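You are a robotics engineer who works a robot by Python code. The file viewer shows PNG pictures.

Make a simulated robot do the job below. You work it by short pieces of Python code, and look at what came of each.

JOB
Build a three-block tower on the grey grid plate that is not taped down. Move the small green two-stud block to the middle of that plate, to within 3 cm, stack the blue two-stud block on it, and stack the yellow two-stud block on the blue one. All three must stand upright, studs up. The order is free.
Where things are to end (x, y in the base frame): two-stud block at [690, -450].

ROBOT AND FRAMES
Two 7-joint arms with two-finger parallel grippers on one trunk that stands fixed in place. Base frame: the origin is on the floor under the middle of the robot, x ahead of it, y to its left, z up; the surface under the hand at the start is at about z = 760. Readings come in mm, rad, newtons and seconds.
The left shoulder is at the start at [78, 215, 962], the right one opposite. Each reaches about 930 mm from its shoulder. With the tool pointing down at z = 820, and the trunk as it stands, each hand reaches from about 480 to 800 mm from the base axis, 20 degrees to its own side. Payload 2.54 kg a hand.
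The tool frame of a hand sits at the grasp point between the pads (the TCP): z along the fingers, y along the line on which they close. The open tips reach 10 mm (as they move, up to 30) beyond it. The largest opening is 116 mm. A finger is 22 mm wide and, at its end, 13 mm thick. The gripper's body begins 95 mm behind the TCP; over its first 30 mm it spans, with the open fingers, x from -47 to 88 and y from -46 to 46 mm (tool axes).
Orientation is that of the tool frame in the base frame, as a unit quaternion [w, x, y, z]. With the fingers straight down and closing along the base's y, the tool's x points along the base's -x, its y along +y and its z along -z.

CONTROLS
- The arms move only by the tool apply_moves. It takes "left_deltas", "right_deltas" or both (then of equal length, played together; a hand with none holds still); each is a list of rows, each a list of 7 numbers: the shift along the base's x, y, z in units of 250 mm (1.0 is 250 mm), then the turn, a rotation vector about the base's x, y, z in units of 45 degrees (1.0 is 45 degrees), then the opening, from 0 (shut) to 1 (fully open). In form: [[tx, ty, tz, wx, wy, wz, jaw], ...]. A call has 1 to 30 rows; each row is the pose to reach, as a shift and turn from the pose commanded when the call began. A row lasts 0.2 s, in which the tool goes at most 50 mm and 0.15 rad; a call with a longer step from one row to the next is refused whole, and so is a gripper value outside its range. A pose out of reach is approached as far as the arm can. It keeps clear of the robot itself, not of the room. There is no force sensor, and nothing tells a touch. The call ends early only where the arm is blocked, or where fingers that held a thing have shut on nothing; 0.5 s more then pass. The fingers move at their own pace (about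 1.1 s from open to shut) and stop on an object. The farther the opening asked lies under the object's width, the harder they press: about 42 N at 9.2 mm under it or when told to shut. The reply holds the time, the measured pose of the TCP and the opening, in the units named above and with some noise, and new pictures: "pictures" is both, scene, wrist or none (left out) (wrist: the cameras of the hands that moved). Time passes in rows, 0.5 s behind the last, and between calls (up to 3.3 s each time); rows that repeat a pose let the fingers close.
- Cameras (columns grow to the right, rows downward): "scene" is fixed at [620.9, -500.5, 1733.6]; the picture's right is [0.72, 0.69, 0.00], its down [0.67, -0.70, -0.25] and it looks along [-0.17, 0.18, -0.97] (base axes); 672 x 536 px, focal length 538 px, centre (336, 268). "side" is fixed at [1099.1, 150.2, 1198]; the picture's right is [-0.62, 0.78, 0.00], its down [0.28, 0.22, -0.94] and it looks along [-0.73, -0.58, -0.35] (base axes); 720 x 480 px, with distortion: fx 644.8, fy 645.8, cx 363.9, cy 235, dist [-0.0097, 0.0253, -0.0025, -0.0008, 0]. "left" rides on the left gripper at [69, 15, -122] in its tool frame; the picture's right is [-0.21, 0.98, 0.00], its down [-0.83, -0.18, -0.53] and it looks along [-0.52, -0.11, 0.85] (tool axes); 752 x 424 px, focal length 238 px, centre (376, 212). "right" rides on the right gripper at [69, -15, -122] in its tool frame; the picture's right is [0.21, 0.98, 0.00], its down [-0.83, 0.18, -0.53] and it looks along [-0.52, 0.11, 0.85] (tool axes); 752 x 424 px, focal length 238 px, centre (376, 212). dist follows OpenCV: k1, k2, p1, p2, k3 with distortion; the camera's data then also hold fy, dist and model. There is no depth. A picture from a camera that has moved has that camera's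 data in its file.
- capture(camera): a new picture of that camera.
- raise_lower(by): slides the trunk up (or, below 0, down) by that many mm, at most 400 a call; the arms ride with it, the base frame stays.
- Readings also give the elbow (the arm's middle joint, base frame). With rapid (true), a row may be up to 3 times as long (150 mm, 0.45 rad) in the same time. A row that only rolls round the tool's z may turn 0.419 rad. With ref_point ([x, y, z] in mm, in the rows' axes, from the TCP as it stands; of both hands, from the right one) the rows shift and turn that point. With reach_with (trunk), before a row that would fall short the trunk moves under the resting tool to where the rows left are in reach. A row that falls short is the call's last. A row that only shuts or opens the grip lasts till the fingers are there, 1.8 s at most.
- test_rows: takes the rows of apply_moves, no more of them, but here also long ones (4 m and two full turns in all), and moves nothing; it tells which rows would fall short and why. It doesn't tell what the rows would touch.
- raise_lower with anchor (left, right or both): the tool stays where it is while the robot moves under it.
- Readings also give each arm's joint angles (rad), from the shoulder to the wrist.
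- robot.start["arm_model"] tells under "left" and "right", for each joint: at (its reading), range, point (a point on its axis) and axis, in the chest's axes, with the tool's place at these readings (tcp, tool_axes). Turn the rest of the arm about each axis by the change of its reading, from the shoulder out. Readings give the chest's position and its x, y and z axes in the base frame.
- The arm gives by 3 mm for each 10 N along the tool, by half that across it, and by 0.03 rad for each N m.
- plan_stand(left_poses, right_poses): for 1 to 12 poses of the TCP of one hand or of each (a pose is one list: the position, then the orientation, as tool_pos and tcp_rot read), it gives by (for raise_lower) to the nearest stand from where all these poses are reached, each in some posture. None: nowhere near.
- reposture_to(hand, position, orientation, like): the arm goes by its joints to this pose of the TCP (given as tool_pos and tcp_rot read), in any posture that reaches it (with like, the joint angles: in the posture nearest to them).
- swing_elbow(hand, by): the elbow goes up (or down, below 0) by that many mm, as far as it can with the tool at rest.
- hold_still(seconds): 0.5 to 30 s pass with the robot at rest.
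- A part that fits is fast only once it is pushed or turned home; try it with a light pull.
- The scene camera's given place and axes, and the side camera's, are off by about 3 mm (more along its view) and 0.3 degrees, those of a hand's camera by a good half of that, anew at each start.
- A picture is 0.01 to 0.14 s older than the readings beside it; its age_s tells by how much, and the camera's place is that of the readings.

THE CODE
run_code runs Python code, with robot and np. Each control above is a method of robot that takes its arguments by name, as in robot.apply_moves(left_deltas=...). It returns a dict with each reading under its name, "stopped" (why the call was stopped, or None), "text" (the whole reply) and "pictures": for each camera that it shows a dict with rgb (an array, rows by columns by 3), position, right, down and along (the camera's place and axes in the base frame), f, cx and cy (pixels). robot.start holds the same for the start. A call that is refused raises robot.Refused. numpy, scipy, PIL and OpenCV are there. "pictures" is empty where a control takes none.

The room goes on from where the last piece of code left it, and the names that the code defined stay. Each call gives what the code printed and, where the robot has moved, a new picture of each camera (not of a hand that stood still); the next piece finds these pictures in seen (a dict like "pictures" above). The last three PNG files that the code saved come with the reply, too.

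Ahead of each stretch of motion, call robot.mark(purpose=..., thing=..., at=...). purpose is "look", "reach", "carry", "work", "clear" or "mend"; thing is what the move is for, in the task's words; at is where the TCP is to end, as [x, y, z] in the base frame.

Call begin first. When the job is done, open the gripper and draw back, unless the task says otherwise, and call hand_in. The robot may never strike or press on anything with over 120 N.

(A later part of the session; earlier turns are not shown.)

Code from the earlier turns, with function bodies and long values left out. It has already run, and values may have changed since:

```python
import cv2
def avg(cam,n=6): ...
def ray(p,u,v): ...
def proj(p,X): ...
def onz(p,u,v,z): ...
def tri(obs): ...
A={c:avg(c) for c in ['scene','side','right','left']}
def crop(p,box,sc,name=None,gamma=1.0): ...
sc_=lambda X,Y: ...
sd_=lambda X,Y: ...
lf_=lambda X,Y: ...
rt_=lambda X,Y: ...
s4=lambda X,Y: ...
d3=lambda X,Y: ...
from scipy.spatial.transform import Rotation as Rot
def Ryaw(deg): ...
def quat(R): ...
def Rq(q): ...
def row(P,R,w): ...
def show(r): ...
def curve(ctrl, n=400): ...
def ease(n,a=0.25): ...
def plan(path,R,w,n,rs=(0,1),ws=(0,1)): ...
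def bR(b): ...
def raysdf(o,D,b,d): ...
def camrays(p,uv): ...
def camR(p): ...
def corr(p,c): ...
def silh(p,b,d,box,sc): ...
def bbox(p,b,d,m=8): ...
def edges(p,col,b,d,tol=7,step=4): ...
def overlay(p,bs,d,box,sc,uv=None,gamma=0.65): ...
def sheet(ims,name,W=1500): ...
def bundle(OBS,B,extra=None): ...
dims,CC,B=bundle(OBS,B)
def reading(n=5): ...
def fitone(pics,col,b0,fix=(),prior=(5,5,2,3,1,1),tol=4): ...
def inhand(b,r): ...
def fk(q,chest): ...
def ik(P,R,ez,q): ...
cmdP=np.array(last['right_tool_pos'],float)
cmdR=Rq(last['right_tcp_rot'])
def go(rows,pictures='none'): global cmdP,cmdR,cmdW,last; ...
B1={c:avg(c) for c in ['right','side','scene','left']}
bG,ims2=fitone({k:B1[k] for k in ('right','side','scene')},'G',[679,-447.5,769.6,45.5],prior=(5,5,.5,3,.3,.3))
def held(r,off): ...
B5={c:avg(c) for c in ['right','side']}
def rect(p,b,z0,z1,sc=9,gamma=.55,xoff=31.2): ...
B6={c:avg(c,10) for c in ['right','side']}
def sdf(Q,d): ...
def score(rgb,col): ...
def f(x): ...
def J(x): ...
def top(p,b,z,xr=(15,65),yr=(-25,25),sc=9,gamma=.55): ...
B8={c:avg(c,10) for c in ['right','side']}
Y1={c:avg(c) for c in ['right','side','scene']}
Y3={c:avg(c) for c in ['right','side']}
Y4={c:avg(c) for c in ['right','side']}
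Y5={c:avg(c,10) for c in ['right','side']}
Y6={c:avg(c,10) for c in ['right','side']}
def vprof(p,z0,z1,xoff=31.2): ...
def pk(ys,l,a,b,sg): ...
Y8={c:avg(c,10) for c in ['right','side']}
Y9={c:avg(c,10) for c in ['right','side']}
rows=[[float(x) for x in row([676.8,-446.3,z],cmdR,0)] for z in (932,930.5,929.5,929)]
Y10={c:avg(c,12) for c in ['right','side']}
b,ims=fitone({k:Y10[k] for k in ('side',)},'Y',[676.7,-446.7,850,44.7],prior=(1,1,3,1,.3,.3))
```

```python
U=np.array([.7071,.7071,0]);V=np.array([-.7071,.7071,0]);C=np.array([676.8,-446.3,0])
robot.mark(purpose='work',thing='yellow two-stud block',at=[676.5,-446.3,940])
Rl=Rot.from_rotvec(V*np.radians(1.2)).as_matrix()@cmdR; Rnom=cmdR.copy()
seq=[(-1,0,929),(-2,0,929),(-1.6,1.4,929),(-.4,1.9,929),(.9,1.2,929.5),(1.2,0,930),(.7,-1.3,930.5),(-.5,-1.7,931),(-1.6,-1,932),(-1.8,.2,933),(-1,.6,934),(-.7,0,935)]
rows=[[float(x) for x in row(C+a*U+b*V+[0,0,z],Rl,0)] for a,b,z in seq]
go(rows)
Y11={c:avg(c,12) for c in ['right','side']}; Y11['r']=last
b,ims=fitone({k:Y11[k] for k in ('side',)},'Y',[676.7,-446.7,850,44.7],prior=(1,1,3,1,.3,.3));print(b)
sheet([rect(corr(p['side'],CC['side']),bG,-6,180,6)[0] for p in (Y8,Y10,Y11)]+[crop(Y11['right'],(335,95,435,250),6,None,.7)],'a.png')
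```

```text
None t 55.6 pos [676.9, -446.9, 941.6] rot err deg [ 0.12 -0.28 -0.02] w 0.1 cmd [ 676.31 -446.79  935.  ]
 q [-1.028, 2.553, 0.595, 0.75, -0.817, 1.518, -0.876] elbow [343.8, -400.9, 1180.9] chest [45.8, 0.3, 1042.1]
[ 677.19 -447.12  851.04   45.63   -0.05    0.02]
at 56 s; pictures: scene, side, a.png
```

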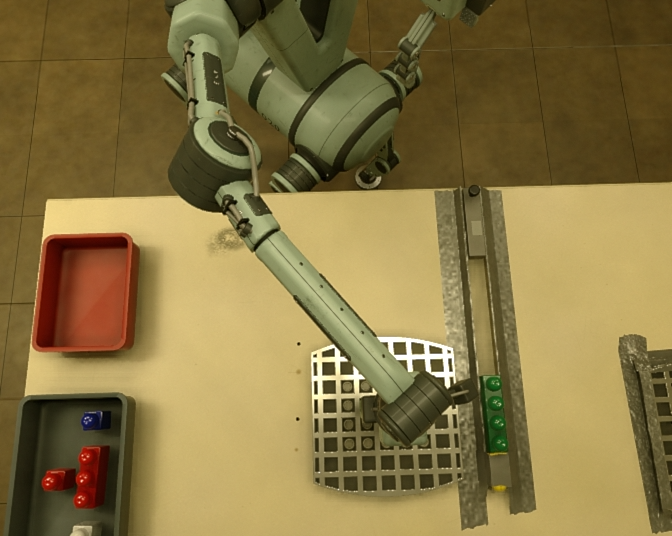

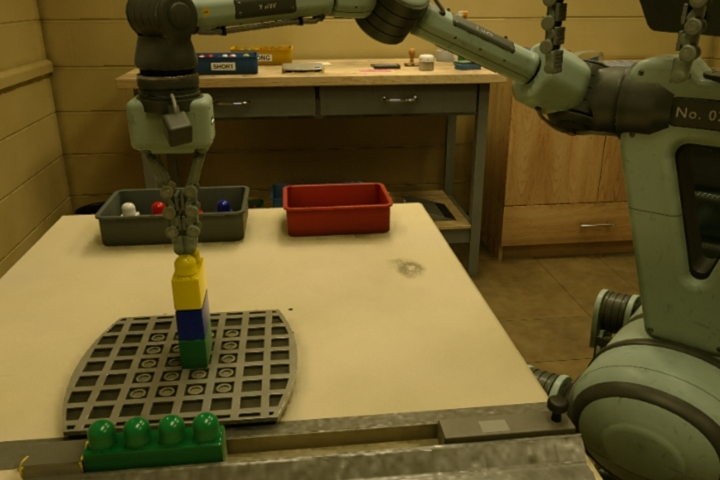

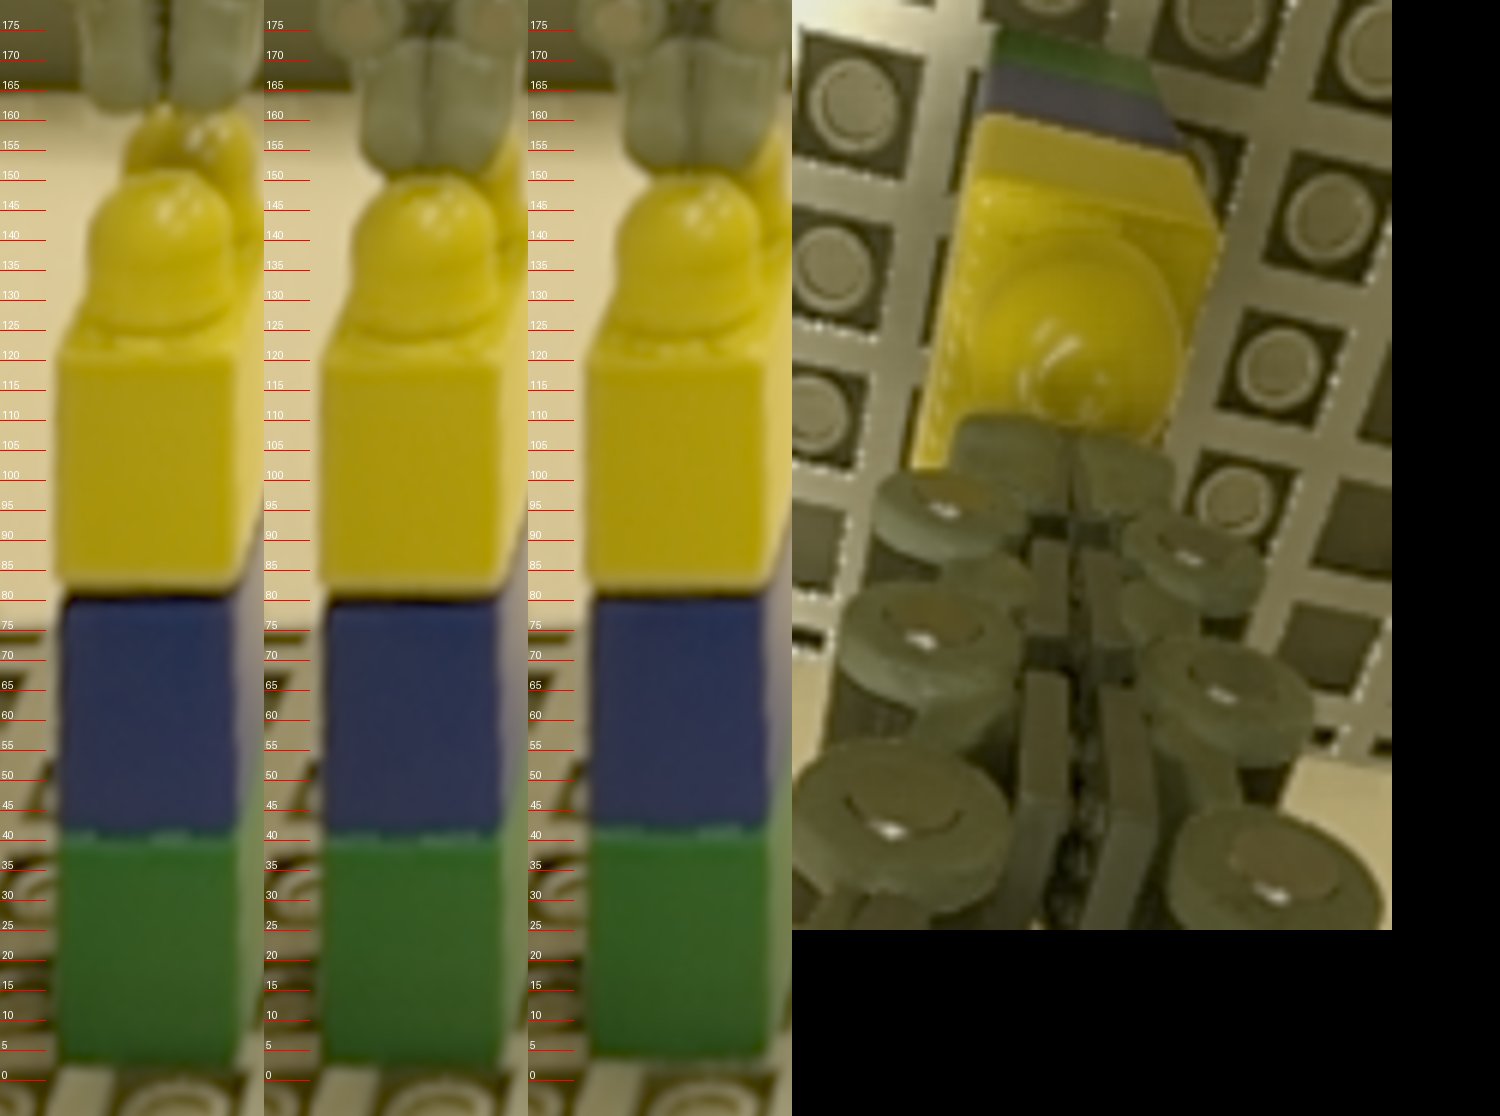

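```python
robot.mark(purpose='work',thing='yellow two-stud block',at=[676.5,-446.5,948])
rows=[[float(x) for x in row(C-.7*U+[0,0,z],Rot.from_rotvec(V*np.radians(t)).as_matrix()@Rnom,0)] for z,t in ((935,.9),(937,.6),(940,.3),(944,0),(948,0))]
go(rows)
Y12={c:avg(c,12) for c in ['right','side']}; Y12['r']=last
for p in (Y8,Y12): print(fitone({'side':p['side']},'Y',[676.7,-446.7,850,44.7],prior=(1,1,3,1,.3,.3))[0])
sheet([rect(corr(p['side'],CC['side']),bG,-6,180,6)[0] for p in (Y8,Y11,Y12)]+[crop(Y12['right'],(335,95,435,250),6,None,.7)],'a.png')
```

```text
None t 56.9 pos [675.1, -449.0, 948.4] rot err deg [-0.03  0.36  0.08] w 0.1 cmd [ 676.31 -446.79  948.  ]
 q [-1.018, 2.55, 0.599, 0.744, -0.808, 1.534, -0.885] elbow [339.8, -400.4, 1181.9] chest [47.2, -0.5, 1041.5]
[ 677.3  -447.23  851.17   45.33   -0.08   -0.04]
[ 677.17 -447.07  851.14   45.63    0.01    0.03]
at 57 s; pictures: scene, right, side, a.png
```

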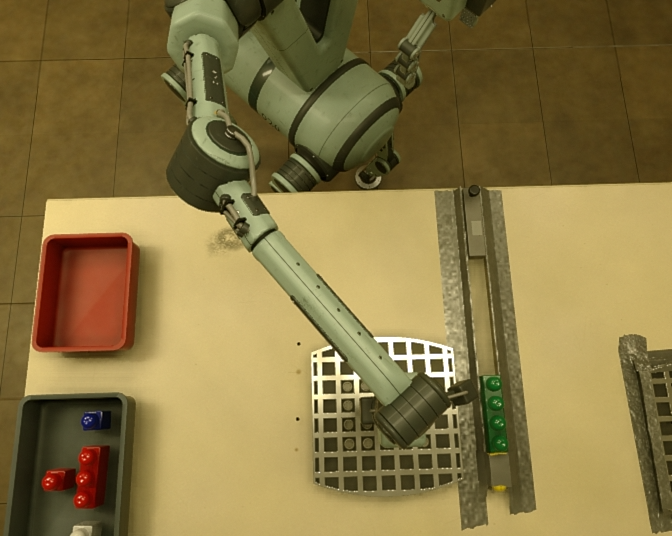

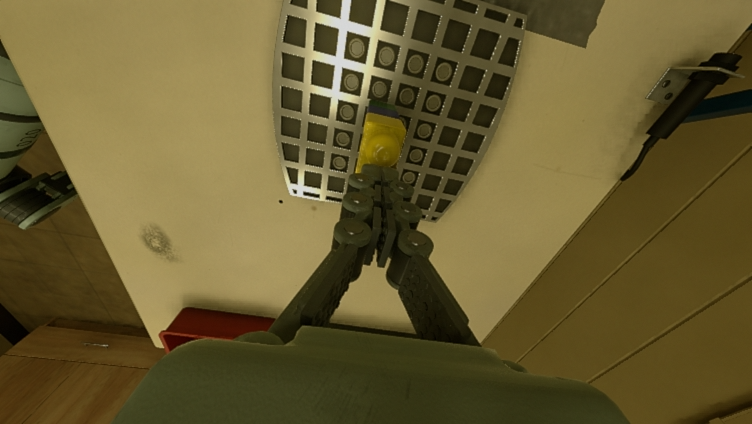

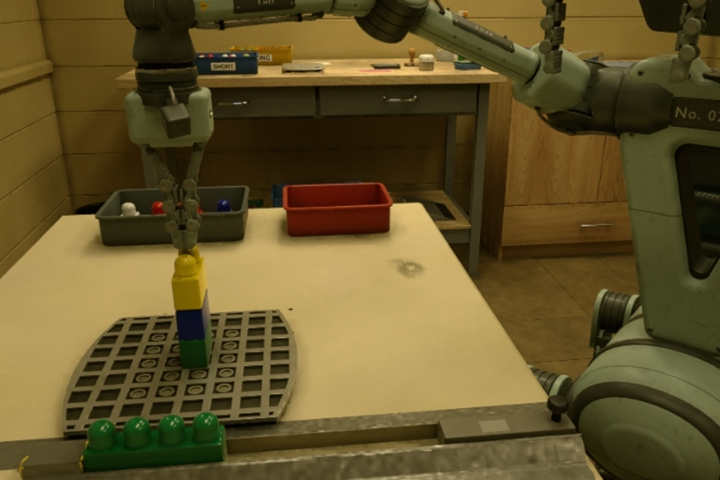

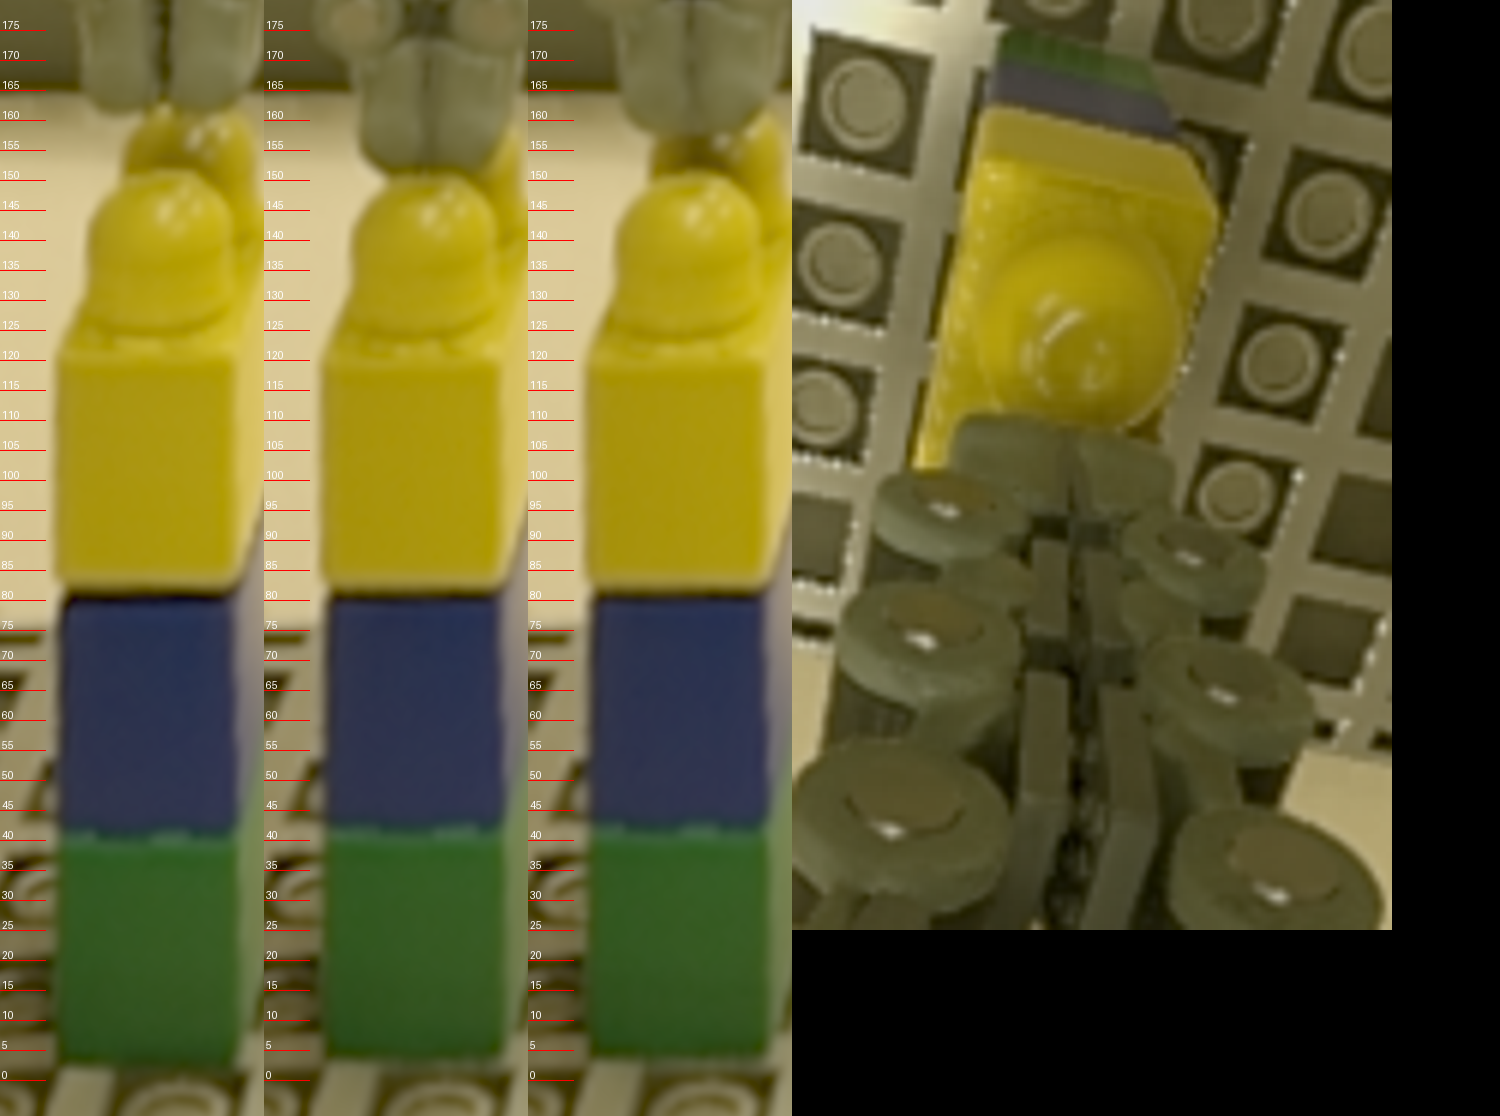

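```python
sheet([crop(p['side'],(165,275,220,380),9,None,.8) for p in (Y8,Y11,Y12)],'c.png')
def lum(p): return (np.asarray(p['rgb'],float)@[.299,.587,.114]).astype(np.float32)
def shift(p,q,box):
    a=lum(p)[box[1]:box[3],box[0]:box[2]];b=lum(q)[box[1]:box[3],box[0]:box[2]]
    W=np.eye(2,3,dtype=np.float32);cv2.findTransformECC(a,b,W,cv2.MOTION_TRANSLATION,(3,100,1e-6),None,1);return W[:,2]
for nm,p in dict(B1=B1,B5=B5,B6=B6,B8=B8,Y1=Y1,Y4=Y4,Y5=Y5,Y8=Y8,Y10=Y10,Y11=Y11,Y12=Y12).items():
    print(nm,shift(A['side'],p['side'],(80,330,160,410)),shift(A['side'],p['side'],(150,378,290,415)))
prs=[rect(corr(p['side'],CC['side']),bG,-6,170,6)[1:] for p in (Y8,Y12)]
zs=prs[0][0]
for i in range(0,len(zs),3):
    z=zs[i]
    if 39<z<45 or 77<z<85 or 0<z<5: print(round(z,1),*[p[1][i].round().astype(int) for p in prs])
```

```text
B1 [-0.02  0.02] [-0.02  0.03]
B5 [0.01 0.06] [-0.04  0.09]
B6 [-0.01  0.06] [-0.04  0.07]
B8 [-0.03  0.09] [-0.06  0.1 ]
Y1 [-0.03  0.07] [-0.06  0.07]
Y4 [-0.04  0.09] [-0.05  0.1 ]
Y5 [-0.03  0.07] [-0.05  0.13]
Y8 [-0.    0.09] [-0.04  0.13]
Y10 [-0.03  0.11] [-0.04  0.12]
Y11 [-0.01  0.09] [-0.05  0.07]
Y12 [-0.    0.07] [-0.05  0.08]
84.5 [120  97  12] [120  96  10]
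84.0 [116  95  16] [117  95  14]
83.5 [107  87  16] [111  89  16]
83.0 [91 74 12] [98 79 15]
82.5 [71 56  7] [81 64 11]
82.0 [50 38  2] [61 47  6]
81.5 [31 22  0] [41 30  2]
81.0 [16 10 -1] [25 17  0]
80.5 [7 3 1] [14 10  4]
80.0 [4 2 5] [10  8 10]
79.5 [ 4  5 13] [ 9 10 18]
79.0 [ 7  9 21] [10 12 25]
78.5 [ 9 12 28] [11 14 29]
78.0 [10 14 32] [11 14 30]
77.5 [10 14 33] [10 13 30]
77.0 [10 14 32] [ 9 13 29]
44.5 [12 15 28] [11 15 26]
44.0 [12 15 27] [10 16 24]
43.5 [11 15 26] [10 17 22]
43.0 [10 15 24] [10 20 21]
42.5 [ 9 16 23] [11 24 20]
42.0 [ 9 18 21] [13 29 19]
41.5 [10 22 20] [15 34 19]
41.0 [12 27 19] [17 39 19]
40.5 [14 32 18] [18 42 17]
40.0 [16 37 18] [17 43 15]
39.5 [17 41 17] [15 42 12]
39.0 [17 43 15] [14 41  9]
4.5 [10 24  3] [14 26  2]
4.0 [10 23  2] [19 28  5]
3.5 [11 22  1] [26 33  9]
3.0 [13 22  2] [33 37 14]
2.5 [17 24  3] [39 40 17]
2.0 [22 26  6] [41 41 18]
1.5 [27 30  9] [41 40 16]
1.0 [32 33 12] [40 37 14]
0.5 [36 35 13] [40 36 12]
0.0 [39 36 14] [41 36 12]
at 57 s; pictures: c.png
```

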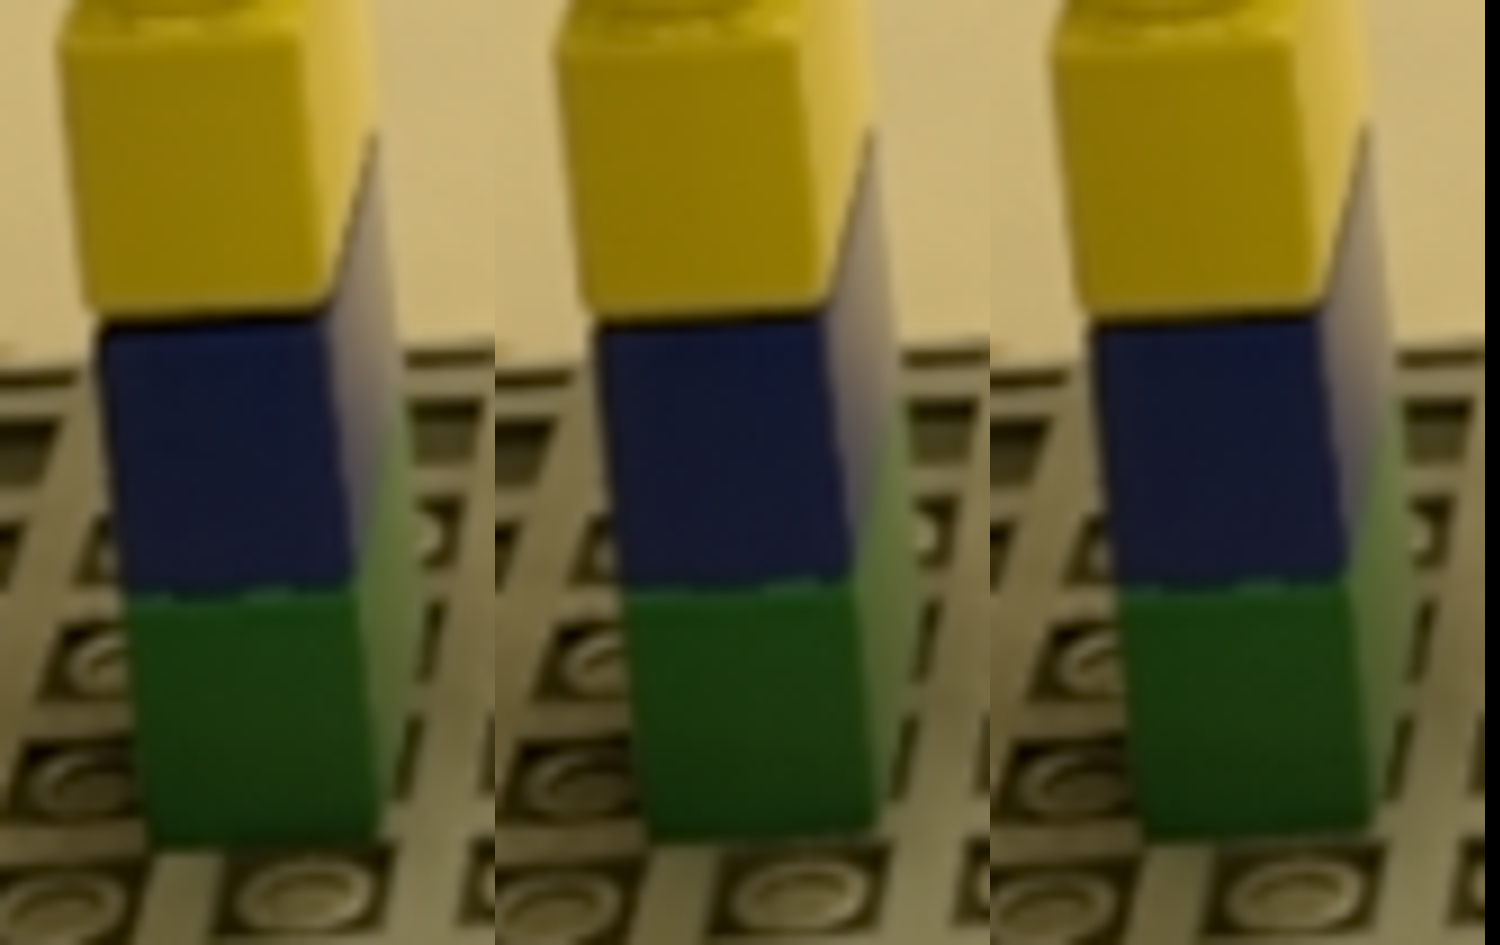

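```python
bY3,ims=fitone({k:Y12[k] for k in ('right','side')},'Y',[675.3,-448.2,849.7,45],prior=(2,2,3,1,.2,.2));print(bY3,inhand(bY3,last))
T=np.array([675.7,-447.3,889.3])
robot.mark(purpose='work',thing='yellow two-stud block',at=T.tolist())
rows=[[0,0,0,0,0,0,48/116]]; cmdW=48
rows+=plan([cmdP,T],Rnom,48,5); rows.append(rows[-1][:6]+[0.0])
go(rows)
Y13={c:avg(c,8) for c in ['right','side']}; Y13['r']=last
rows=[[float(x) for x in row(T+[0,0,z],cmdR,0)] for z in (1.5,3,4)]
go(rows)
Y14={c:avg(c,12) for c in ['right','side']}; Y14['r']=last
sheet([rect(corr(p['side'],CC['side']),bG,-6,170,6)[0] for p in (Y12,Y13,Y14)]+[crop(Y14['right'],(335,95,435,260),6,None,.7)],'a.png')
```

```text
[ 675.48 -449.05  850.08   45.73   -0.02    0.09] (array([ 0.7 ,  0.72, 98.32]), array([-0.26,  0.19, -0.44]))
rows 5 max step 15.4 0.0
None t 60.0 pos [674.4, -448.1, 889.9] rot err deg [-0.47 -0.07 -0.17] w 31.0 cmd [ 675.7 -447.3  889.3]
 q [-1.061, 2.515, 0.574, 0.846, -0.819, 1.4, -0.848] elbow [340.3, -409.8, 1169.9] chest [47.2, -0.6, 1041.5]
None t 60.9 pos [675.3, -448.0, 894.1] rot err deg [-0.47 -0.07 -0.17] w 31.0 cmd [ 675.7 -447.3  893.3]
 q [-1.054, 2.515, 0.574, 0.846, -0.819, 1.405, -0.848] elbow [336.3, -410.4, 1173.1] chest [47.2, -0.6, 1041.5]
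at 61 s; pictures: scene, right, side, a.png
```

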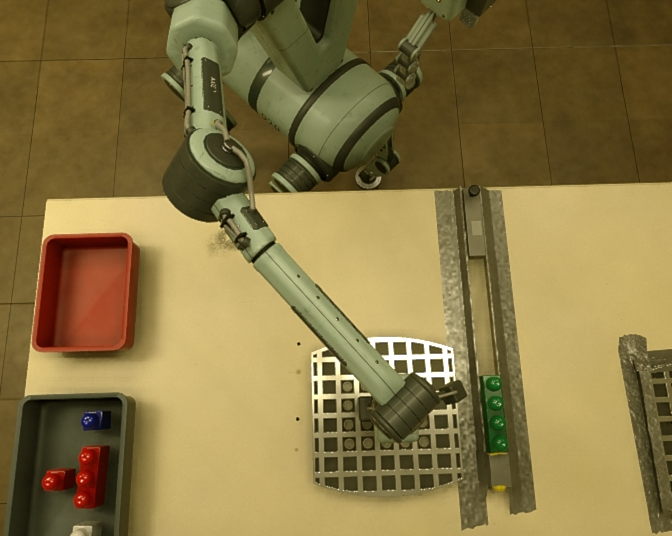

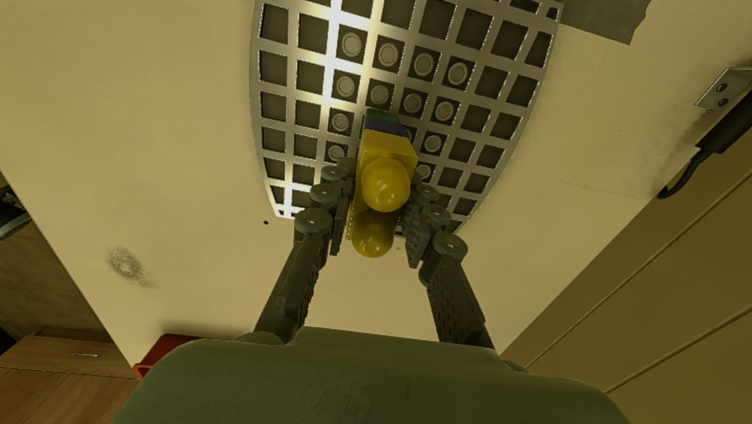

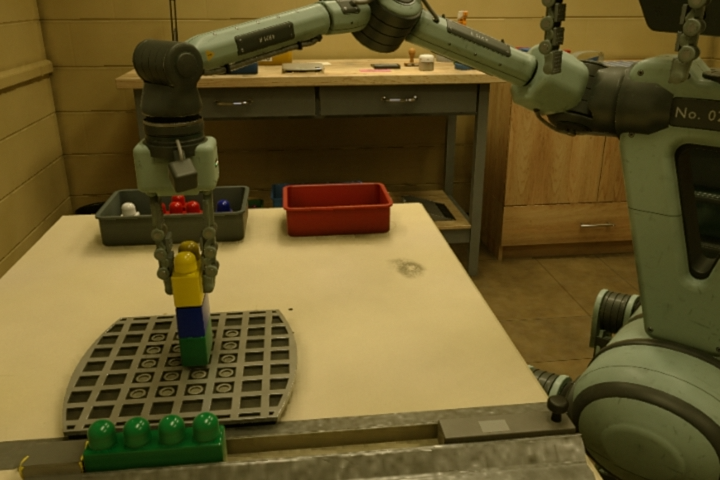

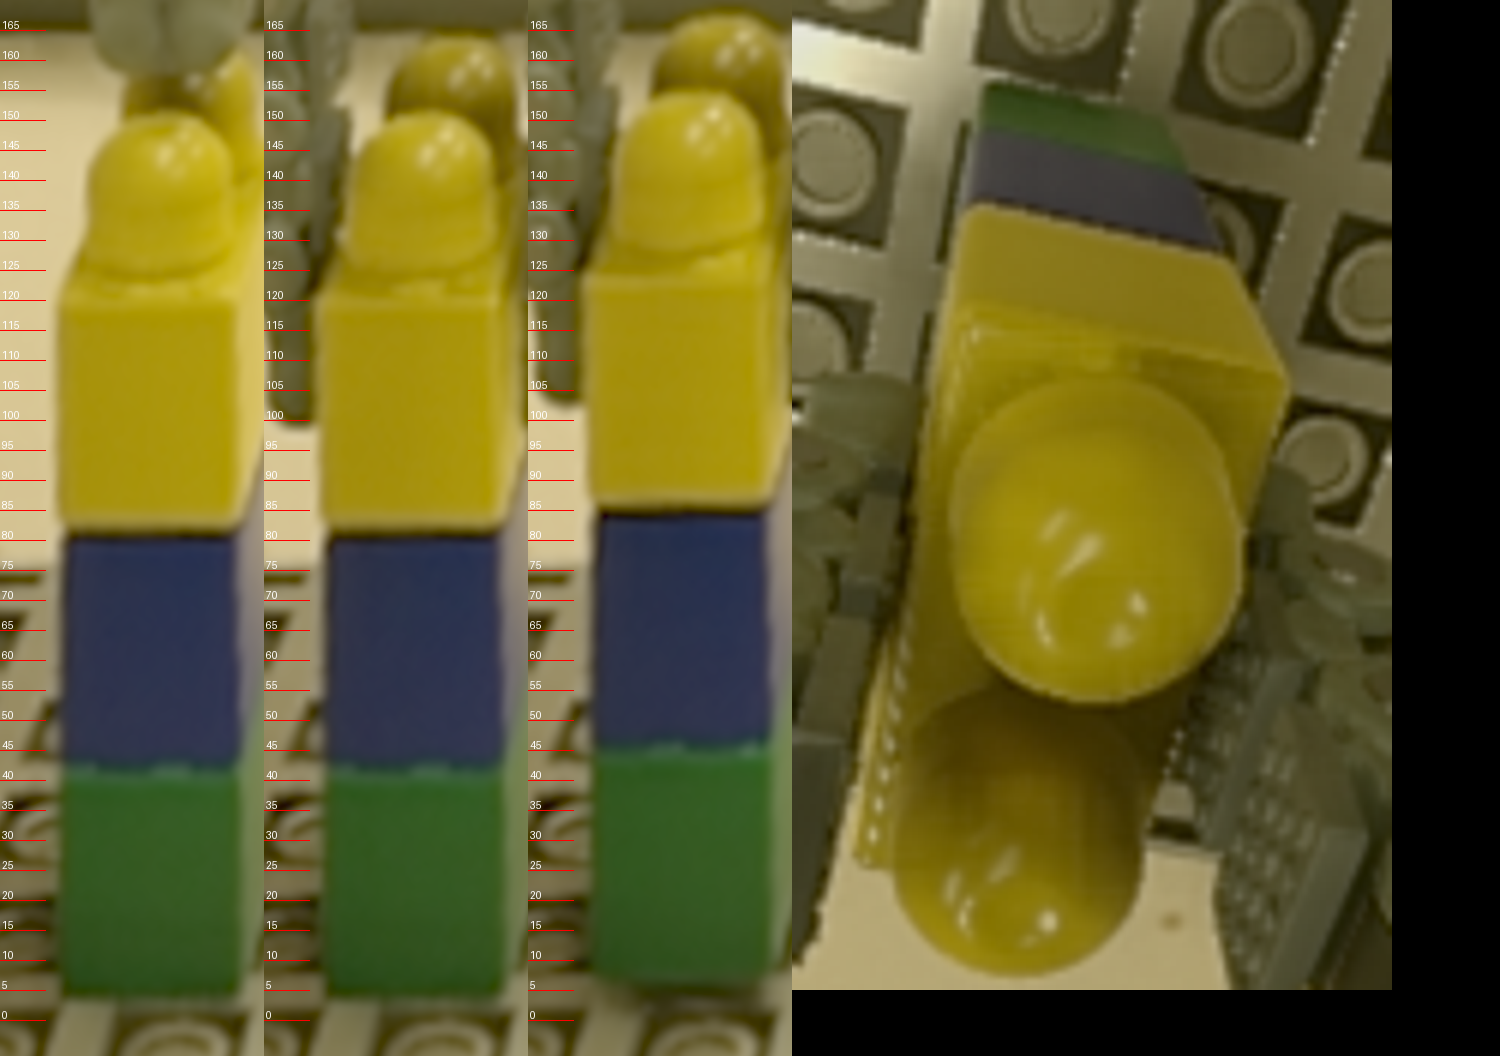

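```python
T=np.array([686.0,-448.5,888.5]); E=np.array([590,-390,1010.])
W=[T,T+[0,0,40],T+[0,0,75],E]
print(robot.test_rows(right_deltas=[[float(a) for a in row(w,Rnom,0)] for w in W])['text'])
robot.mark(purpose='carry',thing='three-block tower',at=T.tolist())
Rv=Rot.from_rotvec(np.radians([.35,0,0])).as_matrix()@Rnom
go(plan(curve([cmdP,T+[0,0,7],T+[0,0,5],T]),Rv,0,5))
Y15={c:avg(c,8) for c in ['side']}
bT=np.array([685.3,-449.5,769.74,45.3,0,0])
print(fitone(Y15,'Y',bT+[0,0,79.5,0,0,0],prior=(1,1,3,1,.3,.3))[0],fitone(Y15,'G',bT,prior=(1,1,3,1,.3,.3))[0])
sheet([rect(corr(Y15['side'],CC['side']),bT,-10,170,5)[0]],'a.png',400)
```

```text
every row is in reach
rows 5 max step 3.9 0.002
None t 62.2 pos [684.5, -449.2, 890.0] rot err deg [-0.44  0.21  0.19] w 31.0 cmd [ 686.  -448.5  888.5]
 q [-1.114, 2.55, 0.592, 0.744, -0.792, 1.435, -0.89] elbow [350.1, -399.9, 1155.4] chest [46.9, -0.4, 1041.6]
[ 686.27 -449.86  850.45   45.95    0.2     0.05] [ 685.55 -449.61  770.27   46.09    0.13   -0.  ]
at 62 s; pictures: scene, right, side, a.png
```

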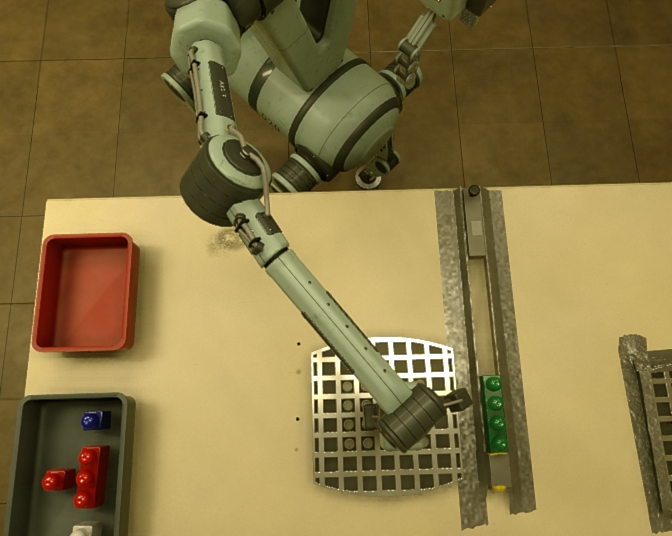

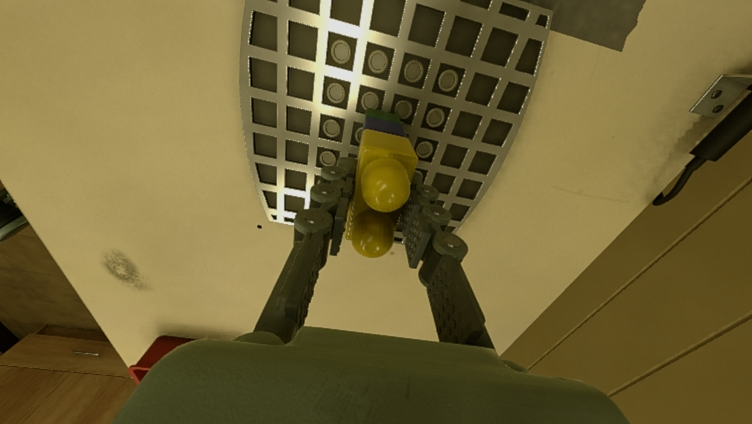

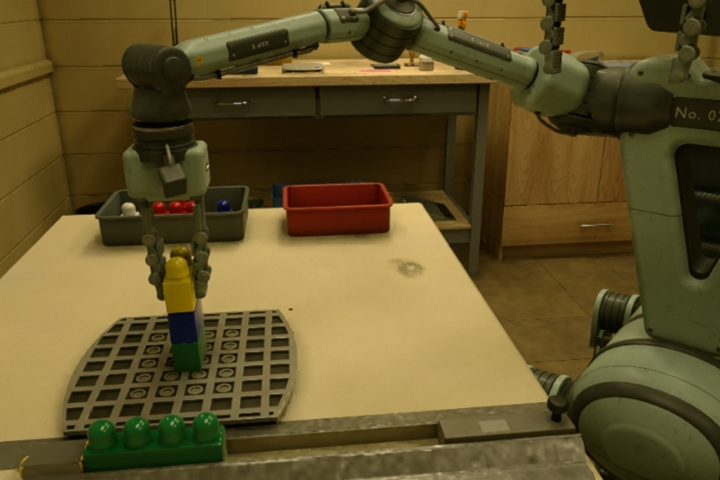

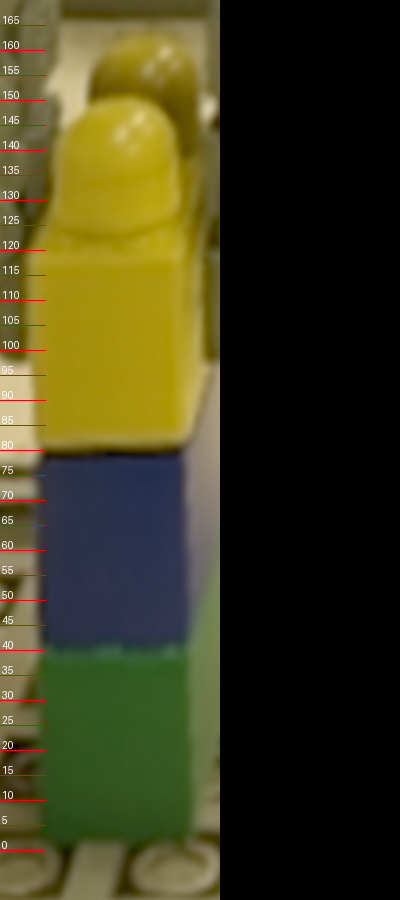

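```python
E=np.array([545,-375,1000.])
robot.mark(purpose='clear',thing='three-block tower',at=E.tolist())
rows=[[0,0,0,0,0,0,70/116]]; cmdW=70
a=cmdP+[-2,1,48]
path=np.vstack([[cmdP],curve([a,a+[-2,1,40],a+[-15,8,62],E])])
rows+=plan(path,cmdR,116,11,ws=(0,.6))
go(rows)
F={c:avg(c,8) for c in ['side','scene','right']}
for c,z in (('G',0),('Y',79.5)):
    print(c,fitone({k:F[k] for k in (('side','right') if c=='G' else ('side','scene','right'))},c,bT+[0,0,z,0,0,0],prior=(3,3,3,2,1,1))[0])
print(shift(A['side'],F['side'],(80,330,150,410)))
q=corr(F['right'],CC['right'])
sheet([crop(F['side'],(140,235,240,390),5,None,.7),crop(F['scene'],(300,325,475,505),4),crop(F['right'],(420,0,660,200),4,None,.7)],'a.png')
```

```text
rows 11 max step 28.6 0.0
None t 65.8 pos [543.6, -377.3, 999.1] rot err deg [-0.31 -0.11  0.08] w 115.6 cmd [ 545. -375. 1000.]
 q [-0.527, 2.306, 0.555, 1.518, -0.948, 1.51, -0.468] elbow [214.0, -464.9, 1244.5] chest [48.4, -0.4, 1040.8]
G [ 683.91 -448.24  769.73   42.42    0.65   -0.51]
Y [ 683.63 -448.31  850.18   45.13    2.22    1.36]
[-0.02  0.06]
at 66 s; pictures: scene, right, side, a.png
```

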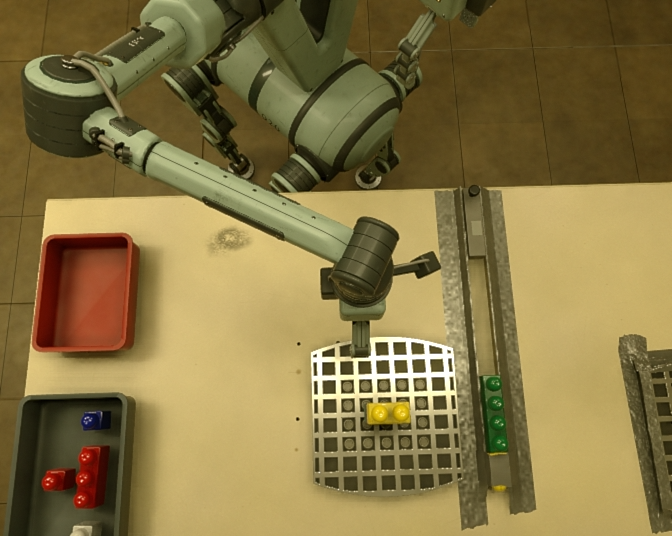

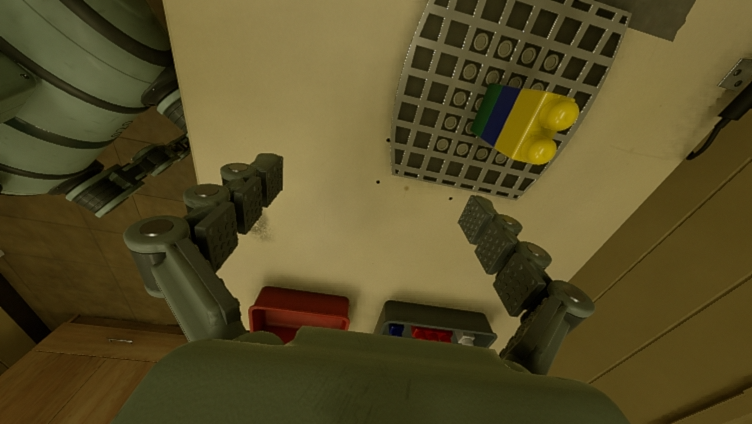

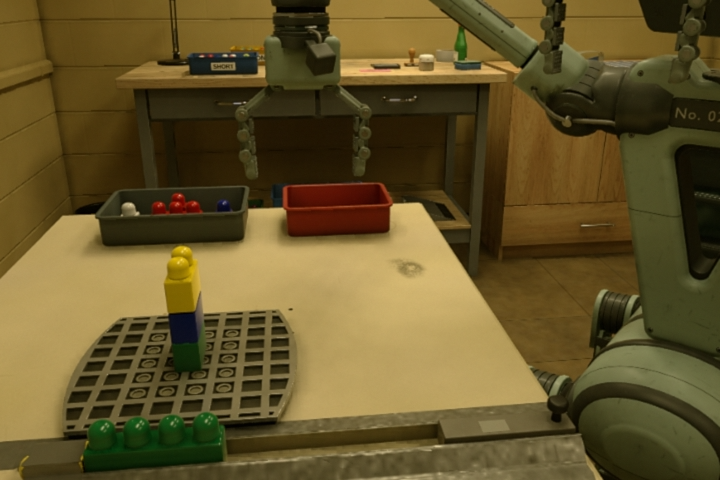

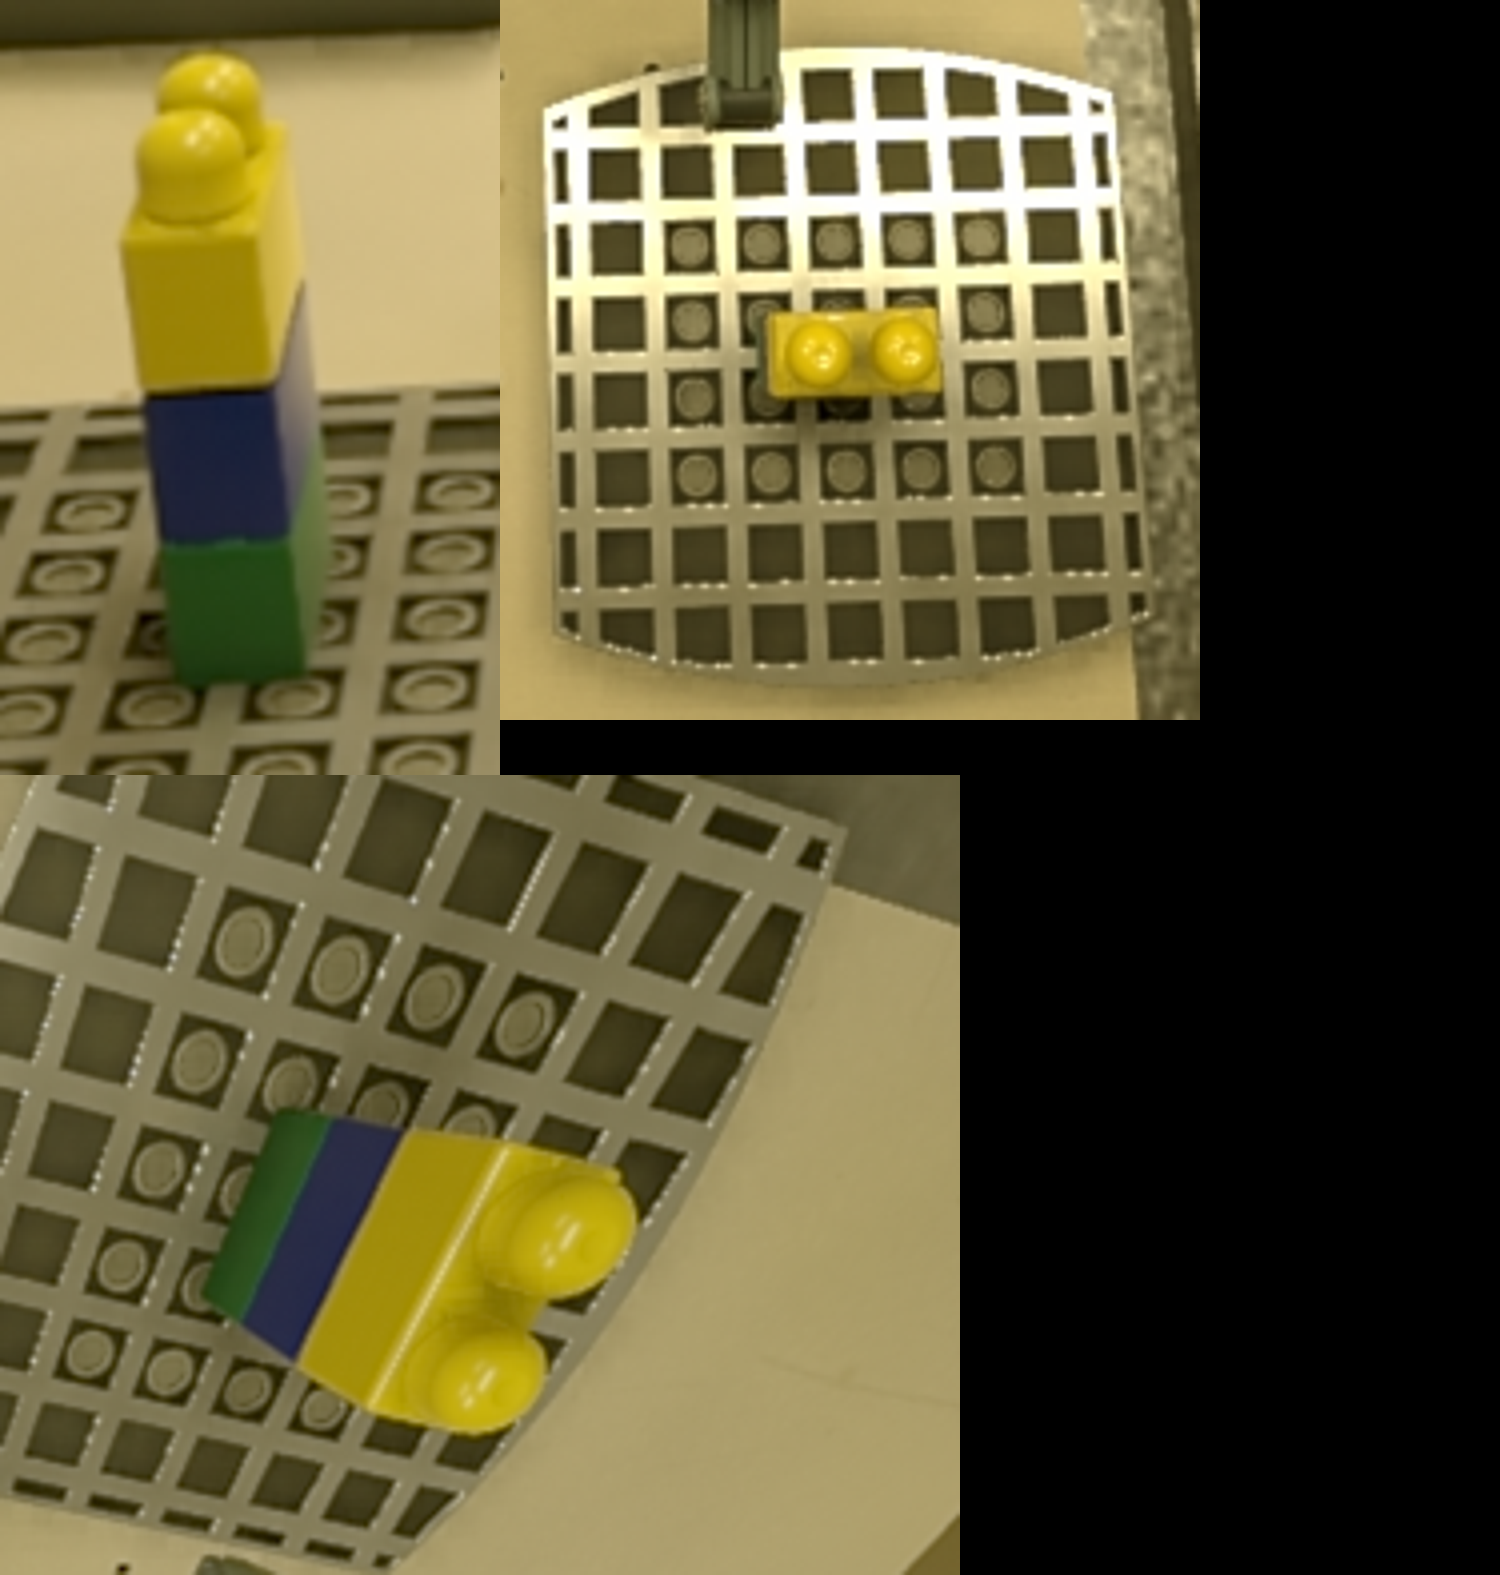

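Request:
hand_in()

```text
Handed in.
```

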